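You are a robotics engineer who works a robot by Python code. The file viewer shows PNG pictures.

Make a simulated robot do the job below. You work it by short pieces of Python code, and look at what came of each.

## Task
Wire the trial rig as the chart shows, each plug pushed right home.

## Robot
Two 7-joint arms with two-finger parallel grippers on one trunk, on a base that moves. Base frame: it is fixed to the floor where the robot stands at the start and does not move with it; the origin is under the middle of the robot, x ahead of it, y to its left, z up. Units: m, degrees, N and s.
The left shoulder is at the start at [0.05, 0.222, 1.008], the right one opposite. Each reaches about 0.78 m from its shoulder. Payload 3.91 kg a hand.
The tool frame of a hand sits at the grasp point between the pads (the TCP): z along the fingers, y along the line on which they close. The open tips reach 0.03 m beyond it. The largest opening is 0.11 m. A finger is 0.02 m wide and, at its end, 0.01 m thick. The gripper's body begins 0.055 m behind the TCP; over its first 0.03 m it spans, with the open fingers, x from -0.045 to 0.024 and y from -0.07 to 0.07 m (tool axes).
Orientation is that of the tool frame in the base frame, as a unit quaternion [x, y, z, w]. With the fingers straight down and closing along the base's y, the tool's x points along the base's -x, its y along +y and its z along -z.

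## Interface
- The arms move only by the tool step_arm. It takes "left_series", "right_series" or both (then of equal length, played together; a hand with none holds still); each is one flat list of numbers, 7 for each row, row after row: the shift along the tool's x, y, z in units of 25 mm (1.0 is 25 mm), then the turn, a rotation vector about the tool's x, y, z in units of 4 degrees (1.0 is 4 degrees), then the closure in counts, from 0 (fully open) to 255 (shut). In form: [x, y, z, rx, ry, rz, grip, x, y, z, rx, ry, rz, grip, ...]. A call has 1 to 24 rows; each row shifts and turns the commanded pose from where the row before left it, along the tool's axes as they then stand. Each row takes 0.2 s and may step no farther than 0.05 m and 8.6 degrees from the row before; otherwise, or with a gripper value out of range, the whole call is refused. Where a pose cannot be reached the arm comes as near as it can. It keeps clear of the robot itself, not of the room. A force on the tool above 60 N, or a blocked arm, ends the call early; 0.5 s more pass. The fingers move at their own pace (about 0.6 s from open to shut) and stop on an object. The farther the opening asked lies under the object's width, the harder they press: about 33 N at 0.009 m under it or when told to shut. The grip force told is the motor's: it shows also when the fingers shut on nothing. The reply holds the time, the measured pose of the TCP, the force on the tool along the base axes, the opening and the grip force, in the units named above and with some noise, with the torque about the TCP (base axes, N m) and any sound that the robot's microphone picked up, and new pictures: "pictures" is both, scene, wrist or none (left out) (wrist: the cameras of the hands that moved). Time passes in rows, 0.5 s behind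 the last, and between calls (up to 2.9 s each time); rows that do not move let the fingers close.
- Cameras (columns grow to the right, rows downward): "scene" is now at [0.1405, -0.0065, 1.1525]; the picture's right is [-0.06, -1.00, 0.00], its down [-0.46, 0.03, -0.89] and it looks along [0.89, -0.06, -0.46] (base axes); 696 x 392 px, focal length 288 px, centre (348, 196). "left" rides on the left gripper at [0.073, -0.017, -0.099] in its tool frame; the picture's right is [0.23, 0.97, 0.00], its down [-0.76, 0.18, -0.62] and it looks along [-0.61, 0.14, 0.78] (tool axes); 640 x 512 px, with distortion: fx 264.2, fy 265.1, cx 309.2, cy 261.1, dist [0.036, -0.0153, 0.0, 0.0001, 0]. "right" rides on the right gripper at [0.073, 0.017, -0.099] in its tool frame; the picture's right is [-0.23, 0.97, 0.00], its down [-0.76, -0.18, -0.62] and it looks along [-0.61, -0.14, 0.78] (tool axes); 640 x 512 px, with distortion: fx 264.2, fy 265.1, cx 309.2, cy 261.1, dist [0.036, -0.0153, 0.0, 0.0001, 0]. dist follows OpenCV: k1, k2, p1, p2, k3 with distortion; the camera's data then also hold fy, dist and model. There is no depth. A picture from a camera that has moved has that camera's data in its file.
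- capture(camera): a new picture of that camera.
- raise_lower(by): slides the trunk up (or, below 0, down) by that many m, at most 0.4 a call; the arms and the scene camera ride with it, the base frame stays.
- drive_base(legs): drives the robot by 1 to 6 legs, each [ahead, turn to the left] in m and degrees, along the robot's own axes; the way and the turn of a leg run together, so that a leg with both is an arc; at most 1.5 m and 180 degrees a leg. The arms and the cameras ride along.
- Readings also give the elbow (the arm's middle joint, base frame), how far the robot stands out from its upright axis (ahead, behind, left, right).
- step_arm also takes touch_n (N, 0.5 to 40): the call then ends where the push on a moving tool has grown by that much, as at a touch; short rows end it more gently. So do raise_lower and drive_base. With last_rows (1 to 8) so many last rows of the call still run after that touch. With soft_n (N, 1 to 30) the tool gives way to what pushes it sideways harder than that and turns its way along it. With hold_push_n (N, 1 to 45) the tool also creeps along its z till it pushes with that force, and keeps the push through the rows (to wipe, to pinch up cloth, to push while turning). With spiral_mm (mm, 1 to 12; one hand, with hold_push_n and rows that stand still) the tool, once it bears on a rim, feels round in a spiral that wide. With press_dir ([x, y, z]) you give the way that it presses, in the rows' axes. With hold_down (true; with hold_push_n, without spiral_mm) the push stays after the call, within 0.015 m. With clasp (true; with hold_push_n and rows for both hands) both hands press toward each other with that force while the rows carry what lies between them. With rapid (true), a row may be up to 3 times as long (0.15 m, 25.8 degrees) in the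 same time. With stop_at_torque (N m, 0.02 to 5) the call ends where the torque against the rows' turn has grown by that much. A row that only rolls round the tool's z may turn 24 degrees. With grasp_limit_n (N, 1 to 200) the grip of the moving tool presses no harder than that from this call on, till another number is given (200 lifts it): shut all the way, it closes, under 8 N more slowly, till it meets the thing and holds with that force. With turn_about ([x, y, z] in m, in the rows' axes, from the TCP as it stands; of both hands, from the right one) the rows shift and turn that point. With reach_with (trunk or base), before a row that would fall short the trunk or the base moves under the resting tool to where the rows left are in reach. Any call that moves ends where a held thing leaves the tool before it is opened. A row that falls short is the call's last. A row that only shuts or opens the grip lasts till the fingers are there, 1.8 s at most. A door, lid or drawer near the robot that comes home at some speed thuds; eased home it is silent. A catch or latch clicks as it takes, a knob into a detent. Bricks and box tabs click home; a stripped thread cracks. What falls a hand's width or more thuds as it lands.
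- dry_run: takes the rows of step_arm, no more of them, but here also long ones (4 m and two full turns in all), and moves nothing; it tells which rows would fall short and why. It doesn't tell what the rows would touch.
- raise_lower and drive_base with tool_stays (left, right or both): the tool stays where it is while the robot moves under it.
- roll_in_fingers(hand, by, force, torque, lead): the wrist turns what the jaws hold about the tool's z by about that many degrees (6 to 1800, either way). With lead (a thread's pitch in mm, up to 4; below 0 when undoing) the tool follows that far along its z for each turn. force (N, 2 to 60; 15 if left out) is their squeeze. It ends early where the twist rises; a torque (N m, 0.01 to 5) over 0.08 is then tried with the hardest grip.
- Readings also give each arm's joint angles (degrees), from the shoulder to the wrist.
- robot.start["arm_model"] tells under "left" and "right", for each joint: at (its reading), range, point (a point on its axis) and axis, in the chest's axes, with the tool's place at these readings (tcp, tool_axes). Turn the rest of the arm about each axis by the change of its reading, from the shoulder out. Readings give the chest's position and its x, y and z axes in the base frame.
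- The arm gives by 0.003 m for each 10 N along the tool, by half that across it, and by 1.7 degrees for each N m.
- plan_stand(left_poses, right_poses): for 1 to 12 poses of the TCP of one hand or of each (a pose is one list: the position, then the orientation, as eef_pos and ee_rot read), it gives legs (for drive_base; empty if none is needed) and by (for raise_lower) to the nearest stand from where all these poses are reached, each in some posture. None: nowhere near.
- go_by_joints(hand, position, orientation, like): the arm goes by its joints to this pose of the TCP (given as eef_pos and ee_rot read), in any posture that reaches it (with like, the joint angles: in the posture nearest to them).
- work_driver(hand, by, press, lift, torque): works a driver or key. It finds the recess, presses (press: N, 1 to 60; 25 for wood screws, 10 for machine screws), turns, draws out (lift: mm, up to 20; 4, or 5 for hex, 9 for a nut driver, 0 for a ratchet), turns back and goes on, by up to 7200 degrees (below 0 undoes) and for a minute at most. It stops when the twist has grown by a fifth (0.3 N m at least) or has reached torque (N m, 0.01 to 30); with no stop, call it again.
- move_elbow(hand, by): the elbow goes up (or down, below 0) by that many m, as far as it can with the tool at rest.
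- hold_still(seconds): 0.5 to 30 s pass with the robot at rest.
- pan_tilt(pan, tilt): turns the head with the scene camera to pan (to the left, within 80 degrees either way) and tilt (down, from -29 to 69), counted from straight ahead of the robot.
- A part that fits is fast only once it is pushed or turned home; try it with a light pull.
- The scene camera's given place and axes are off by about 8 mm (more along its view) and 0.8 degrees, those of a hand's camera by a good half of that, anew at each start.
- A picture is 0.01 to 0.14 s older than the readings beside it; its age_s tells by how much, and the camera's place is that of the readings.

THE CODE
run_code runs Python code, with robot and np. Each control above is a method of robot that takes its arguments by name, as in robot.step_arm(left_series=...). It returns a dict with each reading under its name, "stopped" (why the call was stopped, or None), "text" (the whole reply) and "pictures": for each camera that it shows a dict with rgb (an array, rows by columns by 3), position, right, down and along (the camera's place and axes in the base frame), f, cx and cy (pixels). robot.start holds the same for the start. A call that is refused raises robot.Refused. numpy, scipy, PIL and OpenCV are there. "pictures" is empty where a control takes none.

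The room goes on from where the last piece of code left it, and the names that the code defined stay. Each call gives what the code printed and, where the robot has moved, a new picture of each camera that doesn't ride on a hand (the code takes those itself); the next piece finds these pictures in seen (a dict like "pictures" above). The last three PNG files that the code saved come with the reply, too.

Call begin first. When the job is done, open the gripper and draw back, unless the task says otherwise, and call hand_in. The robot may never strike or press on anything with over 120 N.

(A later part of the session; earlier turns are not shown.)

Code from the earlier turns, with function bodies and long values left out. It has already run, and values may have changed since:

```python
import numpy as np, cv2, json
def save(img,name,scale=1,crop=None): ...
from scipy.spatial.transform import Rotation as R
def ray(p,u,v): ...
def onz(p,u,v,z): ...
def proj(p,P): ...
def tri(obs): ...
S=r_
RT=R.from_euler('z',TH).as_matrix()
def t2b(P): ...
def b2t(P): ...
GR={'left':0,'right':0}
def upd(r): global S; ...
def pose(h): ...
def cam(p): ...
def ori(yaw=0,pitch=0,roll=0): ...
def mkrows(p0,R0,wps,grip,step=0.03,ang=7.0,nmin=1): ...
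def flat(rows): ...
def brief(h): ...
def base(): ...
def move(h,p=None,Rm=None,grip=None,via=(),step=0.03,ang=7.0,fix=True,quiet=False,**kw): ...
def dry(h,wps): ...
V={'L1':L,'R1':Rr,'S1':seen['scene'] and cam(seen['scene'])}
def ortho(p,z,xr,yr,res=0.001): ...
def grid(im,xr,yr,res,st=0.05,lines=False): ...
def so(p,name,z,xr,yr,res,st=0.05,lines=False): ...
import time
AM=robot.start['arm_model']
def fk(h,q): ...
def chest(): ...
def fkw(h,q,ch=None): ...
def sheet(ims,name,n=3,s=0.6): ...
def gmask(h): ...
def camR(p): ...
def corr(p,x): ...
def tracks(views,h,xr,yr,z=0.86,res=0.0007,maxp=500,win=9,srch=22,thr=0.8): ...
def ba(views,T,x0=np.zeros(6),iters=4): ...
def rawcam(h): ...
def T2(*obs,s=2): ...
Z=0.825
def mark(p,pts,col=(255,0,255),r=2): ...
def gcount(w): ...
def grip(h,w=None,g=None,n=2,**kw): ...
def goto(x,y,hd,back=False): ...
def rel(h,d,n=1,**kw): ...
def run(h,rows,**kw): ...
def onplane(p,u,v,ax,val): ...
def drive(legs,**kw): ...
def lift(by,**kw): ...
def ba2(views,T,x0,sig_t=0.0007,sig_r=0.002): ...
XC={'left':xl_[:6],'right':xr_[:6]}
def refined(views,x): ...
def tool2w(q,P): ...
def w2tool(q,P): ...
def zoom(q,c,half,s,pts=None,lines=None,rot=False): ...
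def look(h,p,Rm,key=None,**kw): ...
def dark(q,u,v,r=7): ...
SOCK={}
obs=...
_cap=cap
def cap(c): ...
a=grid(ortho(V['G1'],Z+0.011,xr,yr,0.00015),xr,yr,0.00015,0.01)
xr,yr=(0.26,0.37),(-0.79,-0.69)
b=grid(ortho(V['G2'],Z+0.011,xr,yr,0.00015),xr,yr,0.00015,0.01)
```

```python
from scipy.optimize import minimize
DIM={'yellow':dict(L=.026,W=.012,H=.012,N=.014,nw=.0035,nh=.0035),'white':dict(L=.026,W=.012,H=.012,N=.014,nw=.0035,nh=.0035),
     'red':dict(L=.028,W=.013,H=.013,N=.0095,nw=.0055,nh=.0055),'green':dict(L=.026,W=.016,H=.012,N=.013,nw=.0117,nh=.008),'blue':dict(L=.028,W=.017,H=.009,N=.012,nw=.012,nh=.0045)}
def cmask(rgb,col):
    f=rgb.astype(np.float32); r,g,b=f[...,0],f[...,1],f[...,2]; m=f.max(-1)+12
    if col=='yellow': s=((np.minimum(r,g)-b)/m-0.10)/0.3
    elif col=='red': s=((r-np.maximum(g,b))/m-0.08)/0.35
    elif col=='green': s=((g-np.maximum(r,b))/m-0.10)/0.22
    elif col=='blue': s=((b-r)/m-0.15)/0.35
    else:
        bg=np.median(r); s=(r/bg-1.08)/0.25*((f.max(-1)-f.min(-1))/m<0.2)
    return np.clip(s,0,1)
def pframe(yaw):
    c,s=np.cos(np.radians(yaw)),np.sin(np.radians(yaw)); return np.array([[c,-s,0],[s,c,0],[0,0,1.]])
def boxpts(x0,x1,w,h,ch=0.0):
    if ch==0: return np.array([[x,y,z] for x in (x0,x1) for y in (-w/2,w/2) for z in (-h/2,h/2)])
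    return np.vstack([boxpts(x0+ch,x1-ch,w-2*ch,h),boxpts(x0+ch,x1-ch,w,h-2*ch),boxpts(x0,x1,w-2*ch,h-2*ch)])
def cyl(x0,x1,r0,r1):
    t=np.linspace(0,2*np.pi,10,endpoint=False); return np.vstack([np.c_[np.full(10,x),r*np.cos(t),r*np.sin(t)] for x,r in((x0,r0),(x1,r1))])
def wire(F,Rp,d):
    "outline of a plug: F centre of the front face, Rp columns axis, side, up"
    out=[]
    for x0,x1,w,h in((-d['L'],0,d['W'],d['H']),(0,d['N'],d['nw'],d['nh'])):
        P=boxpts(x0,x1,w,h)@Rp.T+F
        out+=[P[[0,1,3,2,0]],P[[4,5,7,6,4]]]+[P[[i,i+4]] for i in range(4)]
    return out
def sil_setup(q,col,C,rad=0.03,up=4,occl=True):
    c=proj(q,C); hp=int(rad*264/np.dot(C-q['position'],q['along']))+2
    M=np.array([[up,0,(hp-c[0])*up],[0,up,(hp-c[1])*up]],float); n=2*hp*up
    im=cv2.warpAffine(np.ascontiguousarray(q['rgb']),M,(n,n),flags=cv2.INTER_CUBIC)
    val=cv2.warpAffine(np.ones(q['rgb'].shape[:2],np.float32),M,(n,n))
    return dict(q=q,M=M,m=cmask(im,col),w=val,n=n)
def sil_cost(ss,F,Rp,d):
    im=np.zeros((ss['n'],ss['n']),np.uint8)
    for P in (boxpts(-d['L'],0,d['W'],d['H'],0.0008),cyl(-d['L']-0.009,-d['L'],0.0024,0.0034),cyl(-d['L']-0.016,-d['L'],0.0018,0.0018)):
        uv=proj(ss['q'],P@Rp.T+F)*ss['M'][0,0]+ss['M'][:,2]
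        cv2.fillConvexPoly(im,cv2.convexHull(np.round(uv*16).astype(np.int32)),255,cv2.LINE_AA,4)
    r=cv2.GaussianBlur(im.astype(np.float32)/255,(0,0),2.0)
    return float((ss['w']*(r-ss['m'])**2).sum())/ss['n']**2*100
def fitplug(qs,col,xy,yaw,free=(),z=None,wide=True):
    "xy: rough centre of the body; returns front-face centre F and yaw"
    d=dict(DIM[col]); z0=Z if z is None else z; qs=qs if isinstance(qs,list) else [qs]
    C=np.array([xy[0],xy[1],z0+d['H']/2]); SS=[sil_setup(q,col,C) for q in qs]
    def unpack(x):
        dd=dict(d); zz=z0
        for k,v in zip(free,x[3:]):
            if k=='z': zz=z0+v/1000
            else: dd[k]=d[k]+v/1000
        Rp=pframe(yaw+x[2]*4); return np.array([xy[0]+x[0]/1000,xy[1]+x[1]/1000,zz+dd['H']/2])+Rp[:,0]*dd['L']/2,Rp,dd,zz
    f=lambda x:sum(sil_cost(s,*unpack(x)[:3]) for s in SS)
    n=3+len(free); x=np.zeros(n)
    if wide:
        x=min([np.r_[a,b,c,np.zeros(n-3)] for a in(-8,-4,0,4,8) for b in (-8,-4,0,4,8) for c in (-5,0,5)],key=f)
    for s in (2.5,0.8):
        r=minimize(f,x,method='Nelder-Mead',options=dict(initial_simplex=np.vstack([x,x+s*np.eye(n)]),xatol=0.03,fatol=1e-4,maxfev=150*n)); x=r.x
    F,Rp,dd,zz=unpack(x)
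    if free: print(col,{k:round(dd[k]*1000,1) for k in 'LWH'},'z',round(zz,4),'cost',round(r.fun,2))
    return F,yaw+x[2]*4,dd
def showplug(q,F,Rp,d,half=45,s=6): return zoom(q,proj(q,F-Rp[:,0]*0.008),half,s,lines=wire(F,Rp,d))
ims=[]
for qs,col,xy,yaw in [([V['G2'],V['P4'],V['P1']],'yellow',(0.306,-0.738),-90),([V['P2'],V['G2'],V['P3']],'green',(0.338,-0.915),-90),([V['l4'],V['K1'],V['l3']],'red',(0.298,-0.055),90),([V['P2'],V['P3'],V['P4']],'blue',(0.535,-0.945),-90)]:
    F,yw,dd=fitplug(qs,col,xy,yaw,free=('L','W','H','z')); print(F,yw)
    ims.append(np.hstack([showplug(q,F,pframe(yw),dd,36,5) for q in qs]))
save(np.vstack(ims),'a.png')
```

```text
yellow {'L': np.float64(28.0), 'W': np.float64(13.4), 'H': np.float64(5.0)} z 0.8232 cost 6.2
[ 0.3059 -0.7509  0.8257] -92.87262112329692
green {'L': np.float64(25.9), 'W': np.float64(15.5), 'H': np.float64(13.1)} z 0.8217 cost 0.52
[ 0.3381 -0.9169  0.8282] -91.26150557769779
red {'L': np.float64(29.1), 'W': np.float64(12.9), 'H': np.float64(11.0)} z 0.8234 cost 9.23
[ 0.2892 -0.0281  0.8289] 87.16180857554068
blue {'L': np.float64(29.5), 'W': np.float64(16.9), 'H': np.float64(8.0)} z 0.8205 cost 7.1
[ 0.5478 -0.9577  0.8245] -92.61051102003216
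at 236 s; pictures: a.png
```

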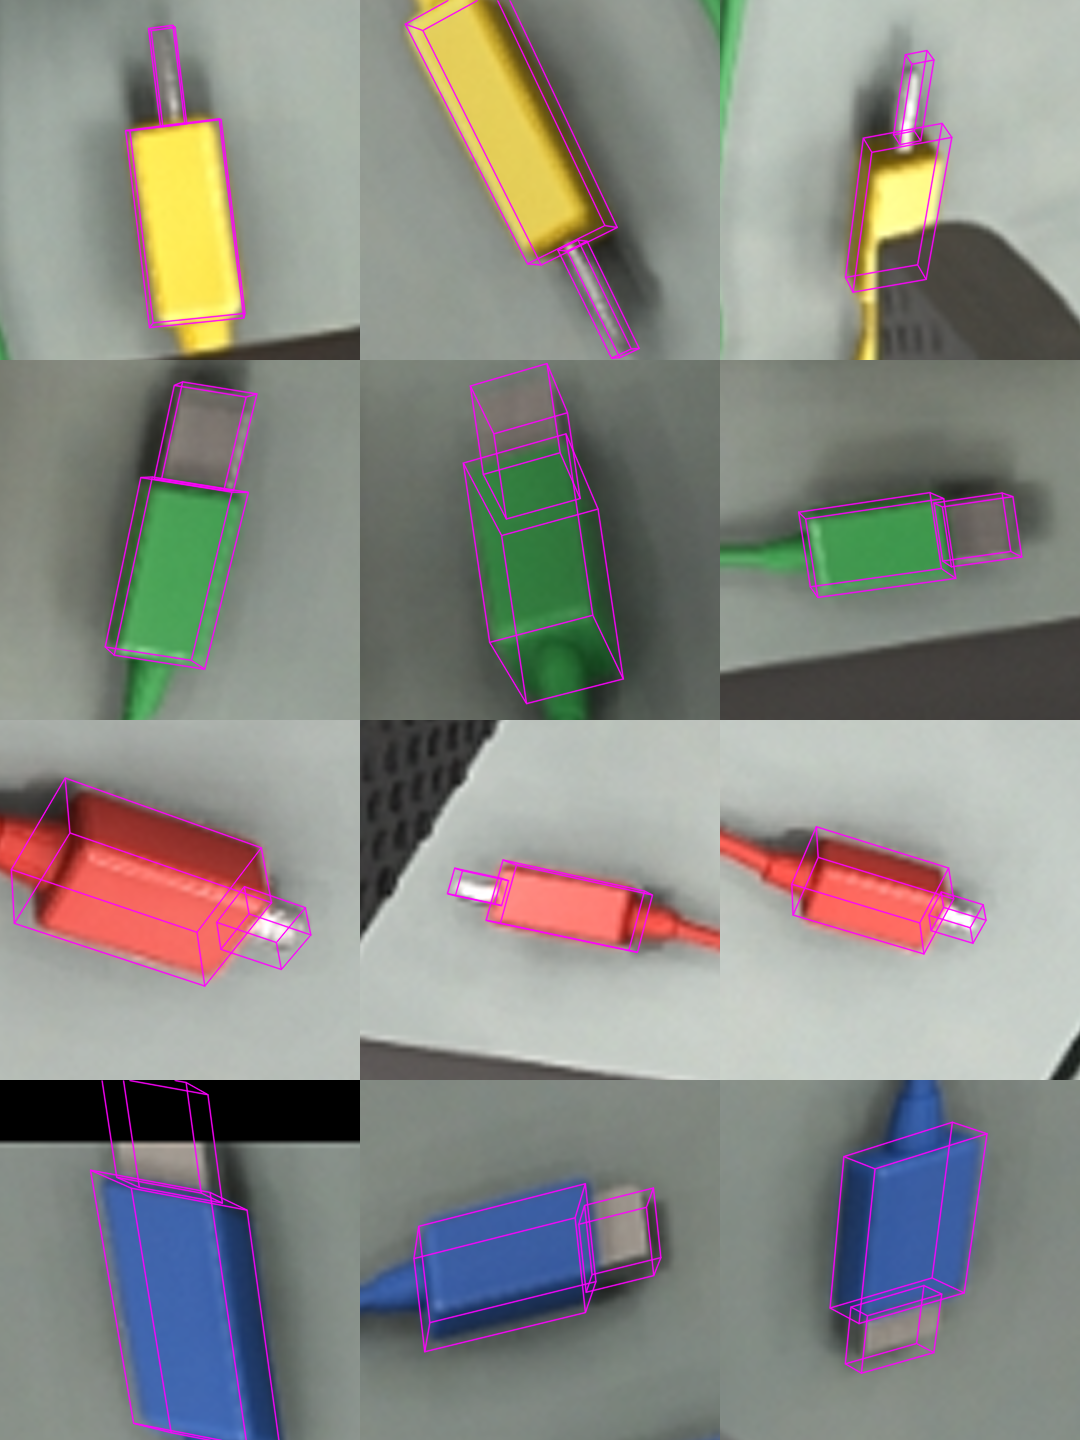

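```python
Z=0.822
DIM['red'].update(L=.027); DIM['green'].update(W=.0155,H=.013); DIM['blue'].update(L=.030)
def gpose(F,yaw,lean=50,s0=0.0165,h0=0.001,psi=0):
    Rp=pframe(yaw); Rq=pframe(yaw+psi); a,n=Rq[:,0],Rq[:,2]; sl,cl=np.sin(np.radians(lean)),np.cos(np.radians(lean))
    z=a*sl-n*cl; x=a*cl+n*sl; Rt=np.stack([x,np.cross(z,x),z],1)
    apex=np.array(F,float)-Rp[:,0]*s0; apex[2]=Z+h0
    return apex-Rt@np.array([-0.01,0,0.0295]),Rt
def ok(h,wps):
    t_=dry(h,wps)
    if not t_.startswith('every'): print('DRY:',t_); return False
    return True
def go(h,p,Rm,via=(),**kw):
    if not ok(h,list(via)+[(p,Rm)]): raise RuntimeError('not in reach')
    r=move(h,p,Rm,via=via,**kw)
    if r['stopped']: raise RuntimeError('stopped')
    return r
def settle(t=0.5): return upd(robot.hold_still(seconds=t))
PL={}
def aim(h,col,xy,yaw,via=(),lean=50,psi=0,back=0.035,w=None):
    d=DIM[col]; F=np.r_[xy,Z+d['H']/2]+pframe(yaw)[:,0]*d['L']/2
    p,Rt=gpose(F,yaw,lean,psi=psi); GR[h]=gcount(w or d['W']+0.014)
    go(h,p-Rt[:,2]*back,Rt,via=via,fix=False,quiet=True); settle(); q=cap(h)
    F,yw,_=fitplug(q,col,xy,yaw); PL[h]=dict(col=col,F=F,yaw=yw,lean=lean,psi=psi)
    print('plug',F,round(yw,1)); print(brief(h))
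    save(np.hstack([zoom(q,(320,165),(320,165),1.5)[:495],showplug(q,F,pframe(yw),d,45,5.5)]),'a.png')
    return q
go('right',[0.30,-0.56,0.93],ori(-270,0),fix=False,quiet=True)
q=aim('right','red',(0.282,-0.504),-90)
```

```text
DRY: right hand would fall short: row 1 (row 1: joint 2, 6 at its end (1 is at the shoulder); short by 0.012 m and 5.0 degrees; no clear posture reaches the last pose from here; it does with the tool turned by [10.0, 11.0, 0.0] degrees about the base axes; with reach_with the robot looks for a place from which the rows are in reach)
Traceback (most recent call last):
  File "code42", line 29, in <module>
    q=aim('right','red',(0.282,-0.504),-90)
  File "code42", line 23, in aim
    go(h,p-Rt[:,2]*back,Rt,via=via,fix=False,quiet=True); settle(); q=cap(h)
    ~~^^^^^^^^^^^^^^^^^^^^^^^^^^^^^^^^^^^^^^^^^^^^^^^^^^
  File "code42", line 14, in go
    if not ok(h,list(via)+[(p,Rm)]): raise RuntimeError('not in reach')
                                     ^^^^^^^^^^^^^^^^^^^^^^^^^^^^^^^^^^
RuntimeError: not in reach
at 238 s; pictures: scene
```

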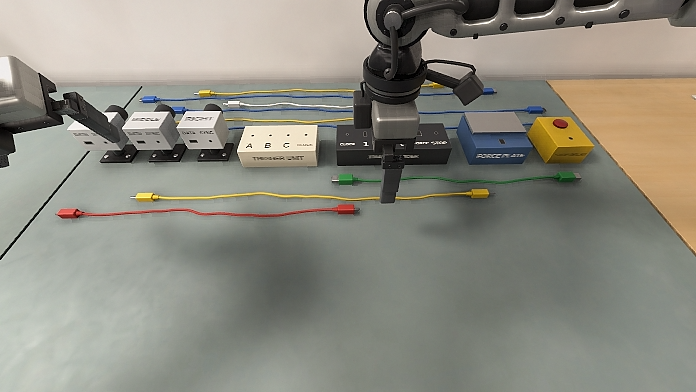

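```python
LIM={h:np.array(AM[h]['range']) for h in AM}
def ik(h,p,Rm,q0,ch=None,it=60,marg=4):
    ch=ch or chest(); q=np.array(q0,float); lo,hi=LIM[h][:,0]+marg,LIM[h][:,1]-marg; q=np.clip(q,lo,hi)
    for i in range(it):
        pp,RR,pts,ax=fkw(h,q,ch); e=np.r_[p-pp,0.25*R.from_matrix(Rm@RR.T).as_rotvec()]
        if np.linalg.norm(e)<3e-4: return q,0.0
        J=np.vstack([np.cross(ax,pp-pts).T,0.25*ax.T]); act=np.ones(7)
        for _ in range(2):
            Jm=J*act; dq=np.degrees(Jm.T@np.linalg.solve(Jm@Jm.T+4e-4*np.eye(6),e))
            blk=((q<=lo)&(dq<0))|((q>=hi)&(dq>0))
            if not blk.any(): break
            act[blk]=0
        q=np.clip(q+dq*min(1,20/max(1e-9,np.abs(dq).max())),lo,hi)
    return q,float(np.linalg.norm(e))
SEEDS=[[105,40,-105,80,-80,80,0],[105,40,-105,80,-80,80,120],[105,40,-105,80,-80,80,-120],[100,60,-120,100,-140,50,60],[100,60,-120,100,-20,50,-60],[80,20,-80,60,-60,90,120],[80,20,-80,60,-60,90,-120]]
def feas(h,p,Rm,ch=None):
    for s in SEEDS:
        q,e=ik(h,p,Rm,s,ch,it=35)
        if e<1e-3 and q[5]>0:
            pts=fkw(h,q,ch)[2]
            if pts[3,2]>Z+0.13: return q
    return None
t0=time.time()
for h,ys in (('right',np.arange(-0.45,-1.0,-0.1)),('left',np.arange(0.05,-0.6,-0.1))):
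  for x in (0.2,0.32):
    print(h,'x',x,'yaws',list(range(-135,136,45)))
    for y in ys:
        print('  y',round(y,2),['ok' if feas(h,*gpose([x,y,Z],yw)) is not None else '--' for yw in range(-135,136,45)])
print(time.time()-t0)
```

```text
right x 0.2 yaws [-135, -90, -45, 0, 45, 90, 135]
  y -0.45 ['--', '--', '--', 'ok', '--', 'ok', 'ok']
  y -0.55 ['ok', '--', '--', 'ok', '--', 'ok', 'ok']
  y -0.65 ['ok', '--', '--', '--', '--', 'ok', 'ok']
  y -0.75 ['ok', '--', '--', '--', 'ok', 'ok', 'ok']
  y -0.85 ['--', '--', '--', '--', 'ok', 'ok', 'ok']
  y -0.95 ['--', 'ok', '--', 'ok', 'ok', 'ok', 'ok']
right x 0.32 yaws [-135, -90, -45, 0, 45, 90, 135]
  y -0.45 ['--', '--', '--', 'ok', 'ok', 'ok', 'ok']
  y -0.55 ['--', '--', 'ok', 'ok', 'ok', 'ok', 'ok']
  y -0.65 ['--', 'ok', 'ok', '--', 'ok', 'ok', 'ok']
  y -0.75 ['ok', 'ok', 'ok', '--', 'ok', 'ok', 'ok']
  y -0.85 ['ok', 'ok', 'ok', '--', 'ok', 'ok', '--']
  y -0.95 ['ok', 'ok', 'ok', 'ok', 'ok', '--', '--']
left x 0.2 yaws [-135, -90, -45, 0, 45, 90, 135]
  y 0.05 ['--', '--', 'ok', 'ok', '--', 'ok', 'ok']
  y -0.05 ['ok', 'ok', 'ok', 'ok', '--', 'ok', '--']
  y -0.15 ['ok', 'ok', 'ok', '--', '--', '--', '--']
  y -0.25 ['ok', 'ok', 'ok', '--', '--', '--', 'ok']
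  y -0.35 ['ok', 'ok', '--', '--', '--', '--', 'ok']
  y -0.45 ['ok', 'ok', '--', 'ok', '--', '--', 'ok']
  y -0.55 ['ok', 'ok', '--', 'ok', '--', '--', '--']
left x 0.32 yaws [-135, -90, -45, 0, 45, 90, 135]
  y 0.05 ['--', '--', 'ok', 'ok', 'ok', 'ok', 'ok']
  y -0.05 ['--', 'ok', 'ok', 'ok', 'ok', 'ok', 'ok']
  y -0.15 ['--', 'ok', 'ok', '--', 'ok', 'ok', 'ok']
  y -0.25 ['ok', 'ok', 'ok', '--', 'ok', 'ok', 'ok']
  y -0.35 ['ok', 'ok', 'ok', '--', 'ok', 'ok', '--']
  y -0.45 ['ok', 'ok', 'ok', 'ok', 'ok', 'ok', '--']
  y -0.55 ['ok', 'ok', 'ok', 'ok', '--', '--', '--']
13.586583614349365
at 238 s; pictures: none, as the robot has not moved
```

```python
YAW0=-1.1
def chs(x,y,z,hd=-1.1): return np.array([x,y,z]),R.from_euler('z',hd,degrees=True).as_matrix()
SOCK.update(A=np.array([.4368,-.3290,.862]),B=np.array([.4358,-.3630,.862]),C=np.array([.4350,-.3970,.862]),TC=np.array([.4342,-.4310,.862]),RC=np.array([.4325,-.510,.862]),
  D1=np.array([.4318,-.544,.862]),D2=np.array([.4311,-.578,.862]),D3=np.array([.4305,-.612,.862]),FO=np.array([.4298,-.646,.862]),ST=np.array([.4291,-.680,.862]))
def nominal_inhand(col,lean=50,s0=0.0165):
    d=DIM[col]; F=np.array([0,0,Z+d['H']/2]); p,Rt=gpose(F,0,lean,s0); return Rt.T@(F-p),Rt.T
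def vframe(hand_dir):
    "plug frame for a socket that faces up; the hand leans toward heading hand_dir"
    n=pframe(hand_dir+YAW0)[:,0]; a=np.array([0,0,-1.]); return np.stack([a,np.cross(n,a),n],1)
def tcp_for(F,Rp,inh): 
    Rt=Rp@inh[1].T; return np.array(F)-Rt@inh[0],Rt
inh=nominal_inhand('yellow')
for ch in (chs(-0.134,-0.497,1.11),chs(-0.134,-0.497,1.2),chs(-0.26,-0.497,1.15)):
    print('STAND',ch[0])
    for k in ('A','C','TC','RC','D1','D3','FO','ST','PL','RL'):
        q=feas('right',*tcp_for(SOCK[k],vframe(-90),inh),ch); print('  ',k,None if q is None else q.round(),end='')
    print()
    for k in ('LD','MD','RD','RS'):
        q=feas('left',*tcp_for(SOCK[k],pframe(YAW0),inh),ch); print('  ',k,None if q is None else q.round(),end='')
    print()
    if ch[0][2]>1.12:
      for h,ys in (('right',np.arange(-0.45,-1.0,-0.1)),('left',np.arange(0.05,-0.6,-0.1))):
        for x in (0.17,0.3):
            print(h,'x',x,'yaws',list(range(-135,136,45)))
            for y in ys: print('  y',round(y,2),' '.join('ok' if feas(h,*gpose([x,y,Z],yw),ch) is not None else '--' for yw in range(-135,136,45)))
```

```text
STAND [-0.134 -0.497  1.11 ]
   A [  85.  -15. -100.   23.  -48.   60.  116.]   C [  87.    2. -102.   46.  -49.   55.  119.]   TC [  88.    8. -103.   52.  -48.   54.  118.]   RC [  89.   21. -103.   60.  -47.   56.  114.]   D1 [  89.   25. -103.   62.  -47.   58.  111.]   D3 [  89.   33. -103.   62.  -45.   62.  105.]   FO [  89.   36. -103.   61.  -44.   65.  101.]   ST [  88.   39. -102.   59.  -43.   68.   97.]   PL [  89.   50. -104.   57.  -41.   77.   86.]   RL None
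   LD [  96.   86. -113.  100. -119.   26.   33.]   MD [  94.   80. -112.  113. -142.   37.   63.]   RD [  91.   66. -111.  119. -152.   52.   81.]   RS [  92.   62. -111.  121. -153.   56.   85.]
STAND [-0.134 -0.497  1.2  ]
   A None   C [  76.   -4. -101.   33.  -49.   53.  109.]   TC [  77.    4. -102.   41.  -49.   52.  109.]   RC [  78.   16. -102.   51.  -48.   53.  105.]   D1 [  78.   21. -102.   53.  -47.   54.  102.]   D3 [  78.   28. -102.   53.  -45.   58.   96.]   FO [  78.   31. -101.   52.  -44.   61.   92.]   ST [  77.   34. -101.   49.  -43.   64.   88.]   PL [  77.   45. -102.   47.  -39.   73.   77.]   RL None
   LD [  75.   79. -108.   92. -148.   14.   62.]   MD [  53.   74.  -82.  105. -160.   33.   71.]   RD None   RS None
right x 0.17 yaws [-135, -90, -45, 0, 45, 90, 135]
  y -0.45 -- -- -- ok -- ok ok
  y -0.55 ok -- -- ok -- ok ok
  y -0.65 ok -- -- -- ok ok ok
  y -0.75 ok ok -- ok -- ok ok
  y -0.85 -- -- -- -- ok ok ok
  y -0.95 -- ok -- -- ok ok ok
right x 0.3 yaws [-135, -90, -45, 0, 45, 90, 135]
  y -0.45 -- -- -- ok -- ok ok
  y -0.55 -- -- ok ok ok ok ok
  y -0.65 -- ok ok -- ok ok ok
  y -0.75 ok ok ok -- ok ok ok
  y -0.85 ok ok ok ok ok ok --
  y -0.95 ok ok -- ok ok -- --
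left x 0.17 yaws [-135, -90, -45, 0, 45, 90, 135]
  y 0.05 -- -- ok ok -- ok ok
  y -0.05 ok ok ok -- -- ok --
  y -0.15 ok ok ok -- -- -- --
  y -0.25 ok ok -- ok -- ok ok
  y -0.35 ok ok ok -- -- ok ok
  y -0.45 ok ok -- ok -- -- ok
  y -0.55 ok ok -- ok -- -- --
left x 0.3 yaws [-135, -90, -45, 0, 45, 90, 135]
  y 0.05 -- -- ok ok -- ok --
  y -0.05 -- -- ok -- -- ok ok
  y -0.15 -- ok ok ok ok ok ok
  y -0.25 ok ok ok -- ok ok ok
  y -0.35 ok ok ok -- ok ok --
  y -0.45 ok ok ok ok ok -- --
  y -0.55 ok ok -- ok -- -- --
STAND [-0.26  -0.497  1.15 ]
   A None   C None   TC None   RC None   D1 None   D3 None   FO None   ST None   PL None   RL None
   LD [  83.   59. -106.   64.  -93.   19.   12.]   MD [  84.   56. -107.   78. -130.   26.   53.]   RD [  84.   47. -107.   84. -143.   37.   72.]   RS [  85.   44. -108.   86. -145.   40.   76.]
right x 0.17 yaws [-135, -90, -45, 0, 45, 90, 135]
  y -0.45 -- -- -- ok -- ok ok
  y -0.55 -- -- ok ok ok ok ok
  y -0.65 -- ok ok -- ok ok ok
  y -0.75 ok ok ok -- ok ok ok
  y -0.85 ok ok ok ok ok ok --
  y -0.95 ok ok -- -- ok ok --
right x 0.3 yaws [-135, -90, -45, 0, 45, 90, 135]
  y -0.45 -- -- -- ok ok ok --
  y -0.55 -- -- ok ok ok ok --
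  y -0.65 -- -- ok ok ok ok --
  y -0.75 -- ok ok -- ok ok --
  y -0.85 -- ok ok ok ok -- --
  y -0.95 -- ok ok ok ok -- --
left x 0.17 yaws [-135, -90, -45, 0, 45, 90, 135]
  y 0.05 -- -- ok ok -- ok ok
  y -0.05 -- ok ok ok -- ok ok
  y -0.15 -- ok ok -- ok ok ok
  y -0.25 ok ok ok -- ok ok --
  y -0.35 ok ok ok -- ok ok --
  y -0.45 ok ok ok ok ok ok --
  y -0.55 ok ok -- ok -- -- --
left x 0.3 yaws [-135, -90, -45, 0, 45, 90, 135]
  y 0.05 -- -- -- ok ok ok --
  y -0.05 -- -- ok ok ok ok --
  y -0.15 -- -- ok ok ok ok --
  y -0.25 -- ok ok -- ok ok --
  y -0.35 -- ok ok ok ok -- --
  y -0.45 -- ok ok ok ok -- --
  y -0.55 -- ok ok ok -- -- --
at 238 s; pictures: none, as the robot has not moved
```

```python
go('right',[0.33,-0.58,0.95],ori(-270,0),fix=False,quiet=True)
drive([[-0.13,0]])
def aim(h,col,xy,yaw,via=(),lean=50,psi=0,back=0.035,w=None,s0=None):
    d=DIM[col]; F=np.r_[xy,Z+d['H']/2]+pframe(yaw)[:,0]*d['L']/2
    s0=s0 or 0.0037+0.02*np.cos(np.radians(lean))
    p,Rt=gpose(F,yaw,lean,s0,psi=psi); GR[h]=gcount(w or d['W']+0.014)
    go(h,p-Rt[:,2]*back,Rt,via=via,fix=False,quiet=True); settle(); q=cap(h)
    F,yw,_=fitplug(q,col,xy,yaw); PL[h]=dict(col=col,F=F,yaw=yw,lean=lean,psi=psi,s0=s0,q=q)
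    print('plug',F,round(yw,1)); print(brief(h))
    save(np.hstack([zoom(q,(320,165),(320,165),1.5)[:495],showplug(q,F,pframe(yw),d,45,5.5)]),'a.png')
    return q
q=aim('right','red',(0.282,-0.504),-90,lean=15)
```

```text
base [-0.2663 -0.4941] -0.8 1.1073 dt 1.5 []
plug [ 0.2799 -0.5164  0.8285] -91.8
right p=[ 0.2802 -0.488   0.8879] z=[-0.0036 -0.2603 -0.9655] y=[-1.      0.0001  0.0037] F=[ 0.1481  0.422  -0.4   ] open=0.0273 gf=0.1 q=[92.8, -15.8, -112.6, 32.3, -79.3, 90.9, 135.6] elb=[ 0.0603 -0.6254  1.1125]
at 242 s; pictures: scene, a.png
```

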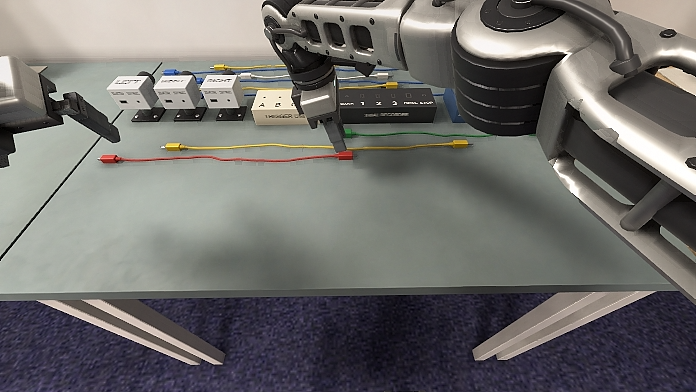

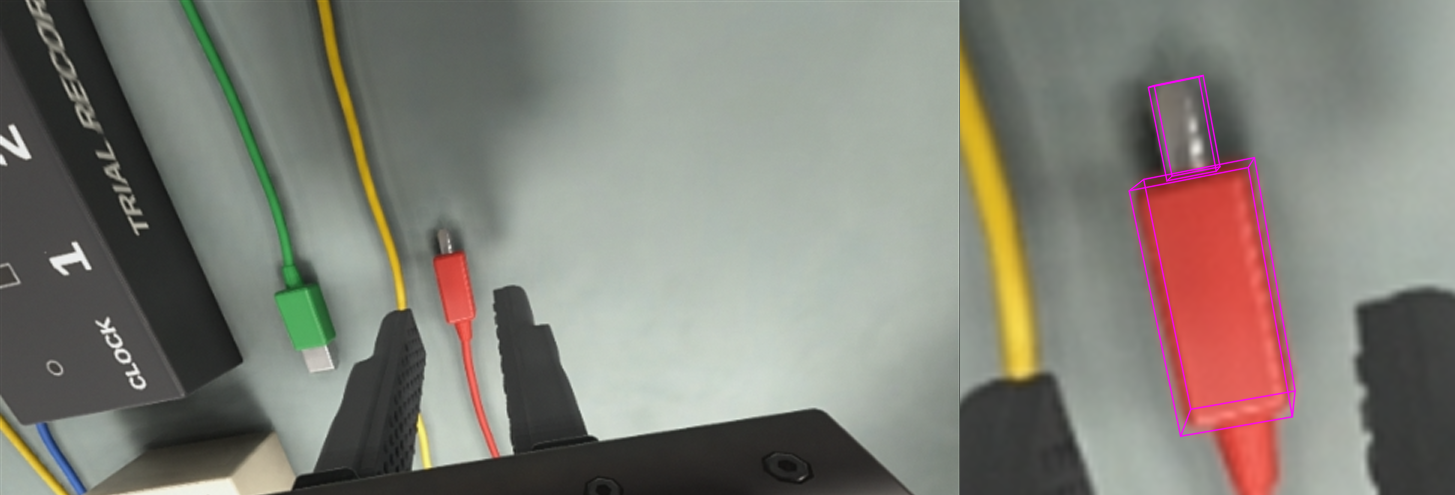

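```python
def descend(h,w=None,touch=3.0):
    P=PL[h]; d=DIM[P['col']]; p,Rt=gpose(P['F'],P['yaw'],P['lean'],P['s0'],0.0,P['psi'])
    if w: GR[h]=gcount(w)
    go(h,p+[0,0,0.016],Rt,quiet=True,step=0.015)
    r=move(h,p+[0,0,0.005],Rt,quiet=True,step=0.004,touch_n=4,fix=True)
    if r['stopped']: print('early touch',pose(h)[0]-p); return False
    r=rel(h,[0,0,-0.010],n=12,touch_n=touch); print('table at',(pose(h)[0]-p)*1000,np.array(S[h+'_wrist_force'])@RT)
    if not r['stopped']: print('no touch!')
    rel(h,[0,0,0.0010]); settle(); print('now',(pose(h)[0]-p)*1000,np.array(S[h+'_mean force'])@RT)
    return True
def inhand_table(h,name='a.png'):
    P=PL[h]; d=DIM[P['col']]; settle(); q=cap(h); a=pframe(P['yaw'])[:,0]
    F,yw,_=fitplug(q,P['col'],(P['F']-a*d['L']/2)[:2],P['yaw'],wide=False)
    p_,Rt=q['tcp']; P['inh']=(Rt.T@(F-p_),Rt.T@pframe(yw)); P['q1']=q
    print('in hand F',P['inh'][0]*1000,'axis',P['inh'][1][:,0],'open',S[h+'_opening'],'gf',S[h+'_grasp_force'])
    save(showplug(q,F,pframe(yw),d,(70,50),6),name); return q
descend('right',w=0.022)
grip('right',0.0,n=3); q=inhand_table('right'); print(brief('right'))
```

```text
!! stopped in row 12 (right hand): the force on the tool changed by as much as was asked; the commanded pose now lies on the row's line, as far along as the tool got []
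table at [ 0.7085 -0.4063 -1.083 ] [ 0.6285 -0.5049  0.8   ]
now [ 1.8486  0.1416 -1.383 ] [-0.1849 -0.0678  0.1   ]
in hand F [13.8521 -0.4635 28.6267] axis [0.9652 0.0258 0.2602] open 0.012 gf 32.8
right p=[ 0.2817 -0.4951  0.8525] z=[-0.0097 -0.2608 -0.9653] y=[-0.9995  0.0323  0.0013] F=[ 0.0585 -0.7788 -0.7   ] open=0.012 gf=32.8 q=[88.5, -16.0, -114.0, 29.8, -80.6, 88.1, 136.0] elb=[ 0.0653 -0.6265  1.0925]
at 252 s; pictures: scene, a.png
```

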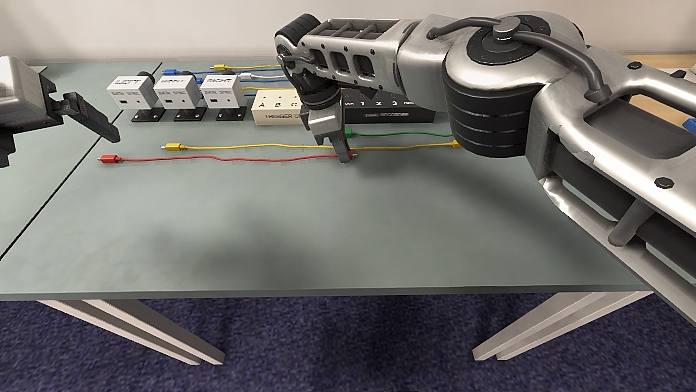

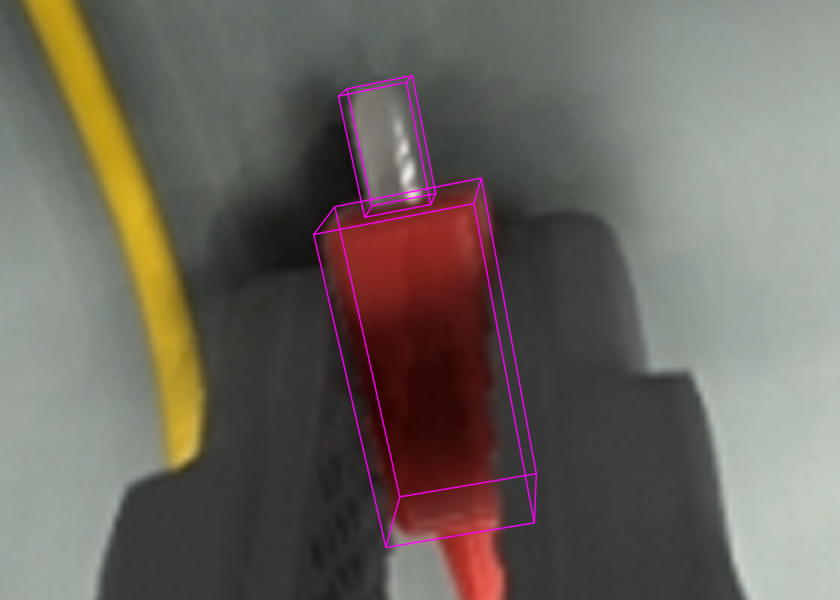

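```python
p0,R0=pose('right')
Ry=lambda a:R.from_euler('z',a,degrees=True).as_matrix()
go('right',p0+[0,0,0.015],R0,fix=False,quiet=True)
go('right',[0.11,-0.93,p0[2]+0.015],R0,via=[([0.12,-0.50,p0[2]+0.015],R0),([0.10,-0.56,p0[2]+0.015],R0)],fix=False,step=0.02)
save(cap('right'),'a.png',1.5,(0,0,640,340))
```

```text
right p=[ 0.1127 -0.9295  0.8684] z=[-0.0127 -0.2581 -0.966 ] y=[-0.9995  0.0309  0.0049] F=[ 0.0718  0.0696 -1.    ] open=0.0119 gf=33.0 q=[109.8, 75.5, -123.2, 108.4, -102.3, 83.8, 124.5] elb=[-0.1347 -1.0086  1.1274]
at 260 s; pictures: scene, a.png
```

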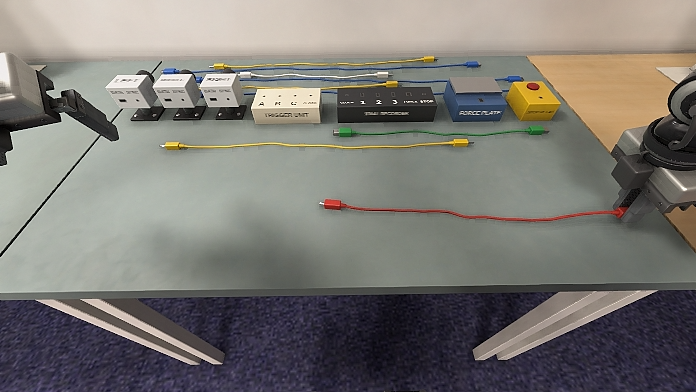

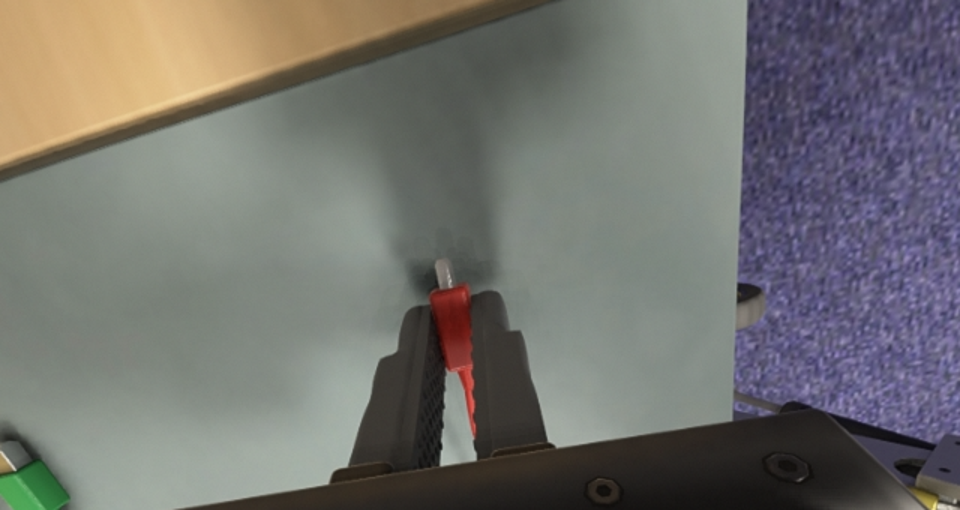

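```python
go('right',[0.11,-0.965,p0[2]+0.003],R0,fix=False,step=0.015,quiet=True)
grip('right',0.028,n=3)
go('right',[0.13,-0.95,p0[2]+0.07],R0,fix=False,quiet=True)
q=aim('right','yellow',(0.306,-0.738),-91,via=[([0.25,-0.78,0.92],ori(-270,-30))])
```

```text
plug [ 0.3051 -0.7488  0.828 ] -92.8
right p=[ 0.3034 -0.6905  0.8741] z=[-0.0117 -0.7679 -0.6405] y=[-0.9999  0.0159 -0.0009] F=[-0.4109  0.8551 -0.8   ] open=0.0258 gf=0.2 q=[88.5, -2.5, -122.4, 39.8, -103.3, 102.0, 131.3] elb=[ 0.077  -0.6924  1.089 ]
at 266 s; pictures: scene, a.png
```

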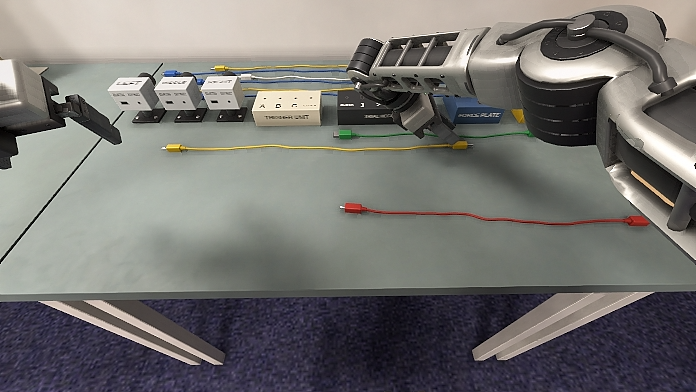

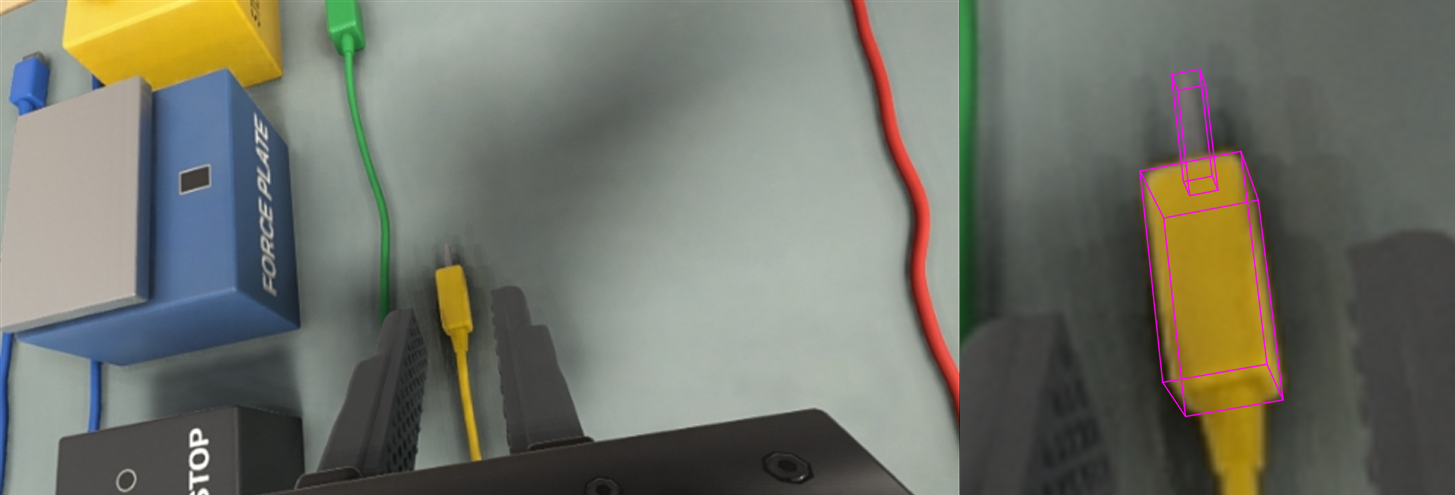

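```python
if descend('right',w=0.023):
    grip('right',0.0,n=3); q=inhand_table('right'); print(brief('right')); print(nominal_inhand('yellow'))
```

```text
!! stopped in row 12 (right hand): the force on the tool changed by as much as was asked; the commanded pose now lies on the row's line, as far along as the tool got []
table at [ 0.7196  0.6621 -1.4227] [-0.3457  0.5005 -0.3   ]
now [ 1.9767 -0.3478 -1.7227] [-0.429 -0.75   0.28 ]
in hand F [ 6.4711 -0.9068 39.0743] axis [0.6425 0.0248 0.7659] open 0.0107 gf 32.7
right p=[ 0.3086 -0.7161  0.8473] z=[-0.0381 -0.7653 -0.6426] y=[-0.9987  0.0512 -0.0017] F=[-0.3702 -1.055  -0.3   ] open=0.0107 gf=32.7 q=[84.5, -2.4, -123.2, 33.6, -104.2, 98.9, 129.5] elb=[ 0.0758 -0.6954  1.0735]
(array([0.0044, 0.    , 0.0389]), array([[ 0.6428,  0.    ,  0.766 ],
       [ 0.    , -1.    ,  0.    ],
       [ 0.766 ,  0.    , -0.6428]]))
at 275 s; pictures: scene, a.png
```

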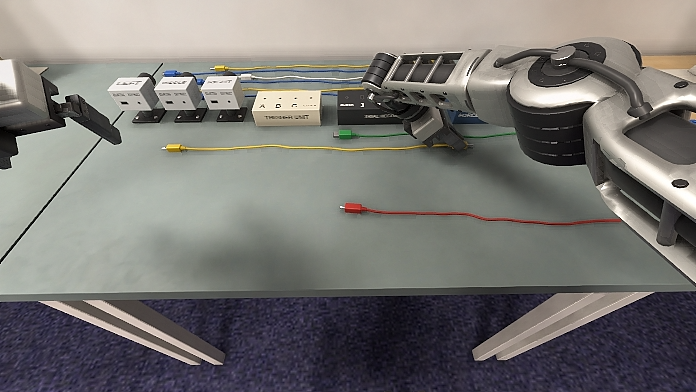

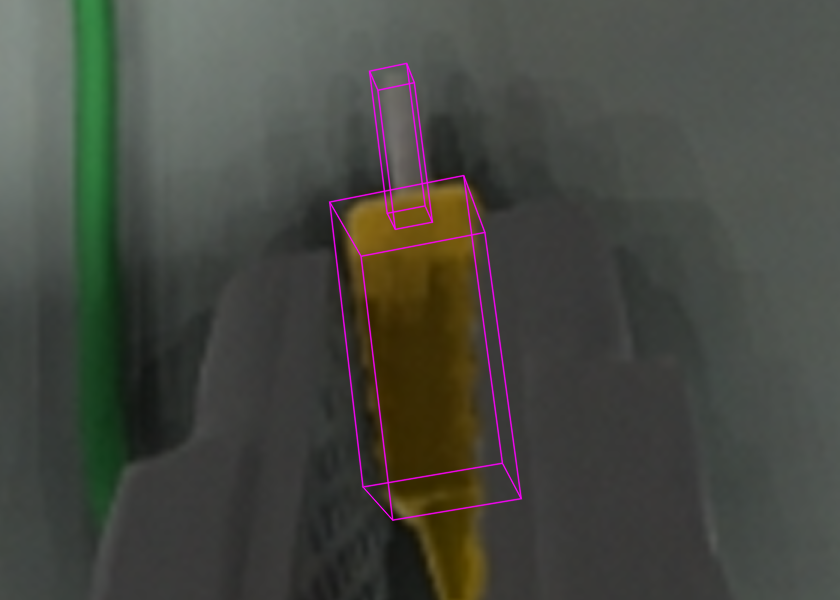

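```python
for c_ in ('yellow','white'): DIM[c_].update(W=.011,H=.011,L=.026)
DIM['red'].update(W=.0123,H=.0123)
def inhand_table(h,name='a.png',q=None):
    P=PL[h]; d=DIM[P['col']]
    if q is None: settle(); q=cap(h)
    p_,Rt=q['tcp']; yw=np.degrees(np.arctan2(Rt[0,1],-Rt[1,1])); Rp=pframe(yw)
    F0=P['F'].copy(); F0[2]=Z+d['H']/2; ss=sil_setup(q,P['col'],F0-Rp[:,0]*d['L']/2)
    f=lambda x:sil_cost(ss,F0+np.r_[x,0]/1000,Rp,d)
    x=min([np.array([a,b]) for a in(-4,-2,0,2,4) for b in (-4,-2,0,2,4)],key=f)
    x=minimize(f,x,method='Nelder-Mead',options=dict(initial_simplex=np.vstack([x,x+np.eye(2)]),xatol=0.02)).x
    F=F0+np.r_[x,0]/1000
    P['inh']=(Rt.T@(F-p_),Rt.T@Rp); P['q1']=q
    print('in hand F',P['inh'][0]*1000,'axis',P['inh'][1][:,0],'open',S[h+'_opening'],'gf',S[h+'_grasp_force'])
    save(showplug(q,F,Rp,d,(70,50),6),name); return q
inhand_table('right',q=q)
def plugnow(h,q=None):
    p_,Rt=q['tcp'] if q else pose(h); i=PL[h]['inh']; return p_+Rt@i[0],Rt@i[1]
def T(h,F,Rp): return tcp_for(F,Rp,PL[h]['inh'])
def carry(h,wps,**kw):
    ps=[T(h,F,Rp) for F,Rp in wps]; kw.setdefault('step',0.025); kw.setdefault('fix',False)
    return go(h,ps[-1][0],ps[-1][1],via=ps[:-1],**kw)
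def tilt(Rp,deg): return Rp@R.from_euler('y',deg,degrees=True).as_matrix()
F,Rp=plugnow('right')
carry('right',[(F+[-0.01,0,0.03],Rp),([0.2,-0.66,0.90],tilt(Rp,45)),([0.16,-0.52,0.92],vframe(-90)),([0.17,-0.40,0.92],vframe(-115))])
NEAR=-0.134
def dock(x=None):
    x=NEAR if x is None else x; d=x-base()[0][0]
    if d>0.04: drive([[d-0.025,0]]); d=x-base()[0][0]
    if abs(d)>0.004: drive([[d,0]])
dock()
```

```text
in hand F [ 6.289  -1.7192 39.6359] axis [0.6427 0.     0.7661] open 0.0107 gf 32.7
right p=[ 0.1597 -0.4167  0.9554] z=[ 0.2844  0.5768 -0.7658] y=[-0.8965  0.4431  0.0009] F=[-0.2043  0.4982 -0.7   ] open=0.0107 gf=33.1 q=[134.4, -1.9, -140.6, 107.8, -35.2, 1.1, 173.7] elb=[ 0.0018 -0.7017  1.307 ]
base [-0.1523 -0.4998] -1.0 1.112 dt 1.4 []
base [-0.1371 -0.4959] -1.3 1.1114 dt 1.1 []
at 283 s; pictures: scene, a.png
```

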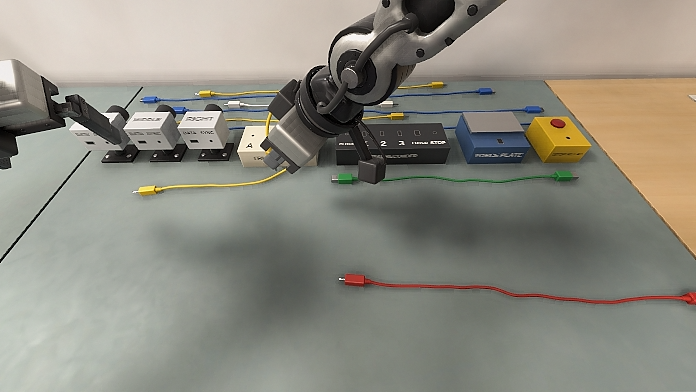

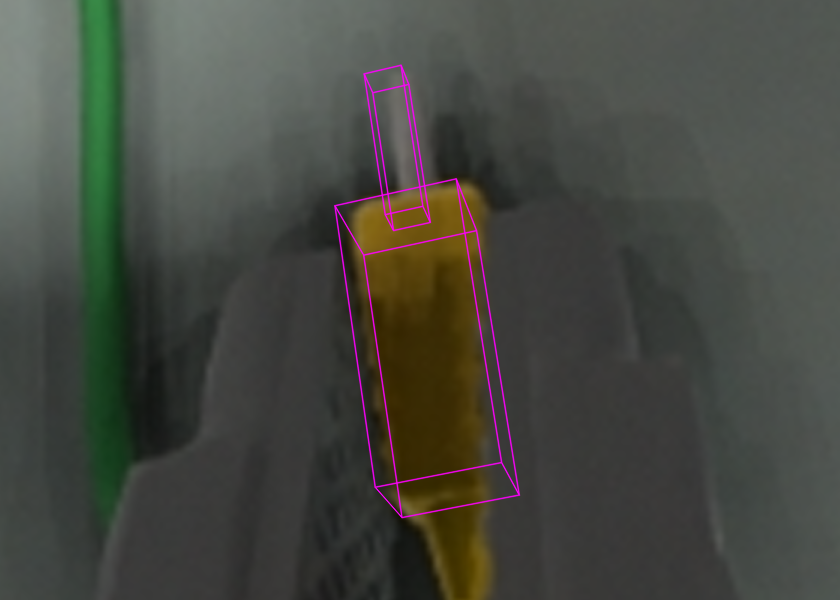

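```python
def fitx(h,q,name='a.png'):
    "in-hand pose while the plug still lies on the table; lateral place from the part ahead of the fingers"
    P=PL[h]; d=DIM[P['col']]; p_,Rt=q['tcp']; yw=np.degrees(np.arctan2(Rt[0,1],-Rt[1,1])); Rp=pframe(yw)
    F0=P['F'].copy(); F0[2]=Z+d['H']/2; F0=F0-Rt[:,1]*np.dot(F0-p_,Rt[:,1]); ss=sil_setup(q,P['col'],F0-Rp[:,0]*d['L']/2)
    occ=np.zeros((ss['n'],ss['n']),np.uint8); o=q['open']/2
    for sg in(-1,1):
        pts=tool2w(q,[[x,sg*y,z] for x in(-0.0105,0.0105) for y in(o-0.0012,o+0.012) for z in(-0.03,0.0305)])
        cv2.fillConvexPoly(occ,cv2.convexHull(np.round(proj(q,pts)*ss['M'][0,0]+ss['M'][:,2]).astype(np.int32)),1)
    ss['w']=ss['w']*(1-occ)
    f=lambda x:sil_cost(ss,F0+Rp[:,:2]@x/1000,Rp,d)+0.002*x[1]**2
    x=min([np.array([a,0.]) for a in range(-6,7)],key=f)
    x=minimize(f,x,method='Nelder-Mead',options=dict(initial_simplex=np.vstack([x,x+0.7*np.eye(2)]),xatol=0.02)).x
    F=F0+Rp[:,:2]@x/1000; P['inh']=(Rt.T@(F-p_),Rt.T@Rp); P['q1']=q
    print('in hand F',P['inh'][0]*1000,'axis',P['inh'][1][:,0],'open',S[h+'_opening'],'gf',S[h+'_grasp_force'])
    save(showplug(q,F,Rp,d,(70,50),6),name)
def inhand_table(h,name='a.png'):
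    settle(); q=cap(h); fitx(h,q,name); return q
fitx('right',q)
print(brief('left')); print(brief('right'))
ql=cap('left'); qr=cap('right'); save(np.vstack([ql['rgb'][:330],qr['rgb'][:330]]),'b.png',1.6)
print(dry('right',[T('right',SOCK['A']+[0,0,0.05],vframe(-115))]))
```

```text
in hand F [ 6.3763 -1.8042 39.7398] axis [0.6427 0.     0.7661] open 0.0107 gf 32.8
left p=[ 0.2639 -0.1532  1.0002] z=[ 0.4669  0.1759 -0.8667] y=[ 0.3425 -0.9395 -0.0062] F=[-0.4331 -0.559   0.4   ] open=0.1101 gf=0.0 q=[134.0, 82.7, -123.8, 130.9, -107.6, 83.2, 68.6] elb=[-0.0302  0.0139  1.1383]
right p=[ 0.286  -0.4193  0.9553] z=[ 0.2831  0.577  -0.7661] y=[-0.8962  0.4436  0.0029] F=[ 0.2066 -0.3568 -0.6   ] open=0.0107 gf=32.8 q=[134.4, -1.8, -140.4, 107.8, -35.2, 1.2, 173.6] elb=[ 0.131  -0.7048  1.3042]
every row is in reach
at 283 s; pictures: scene, a.png, b.png
```

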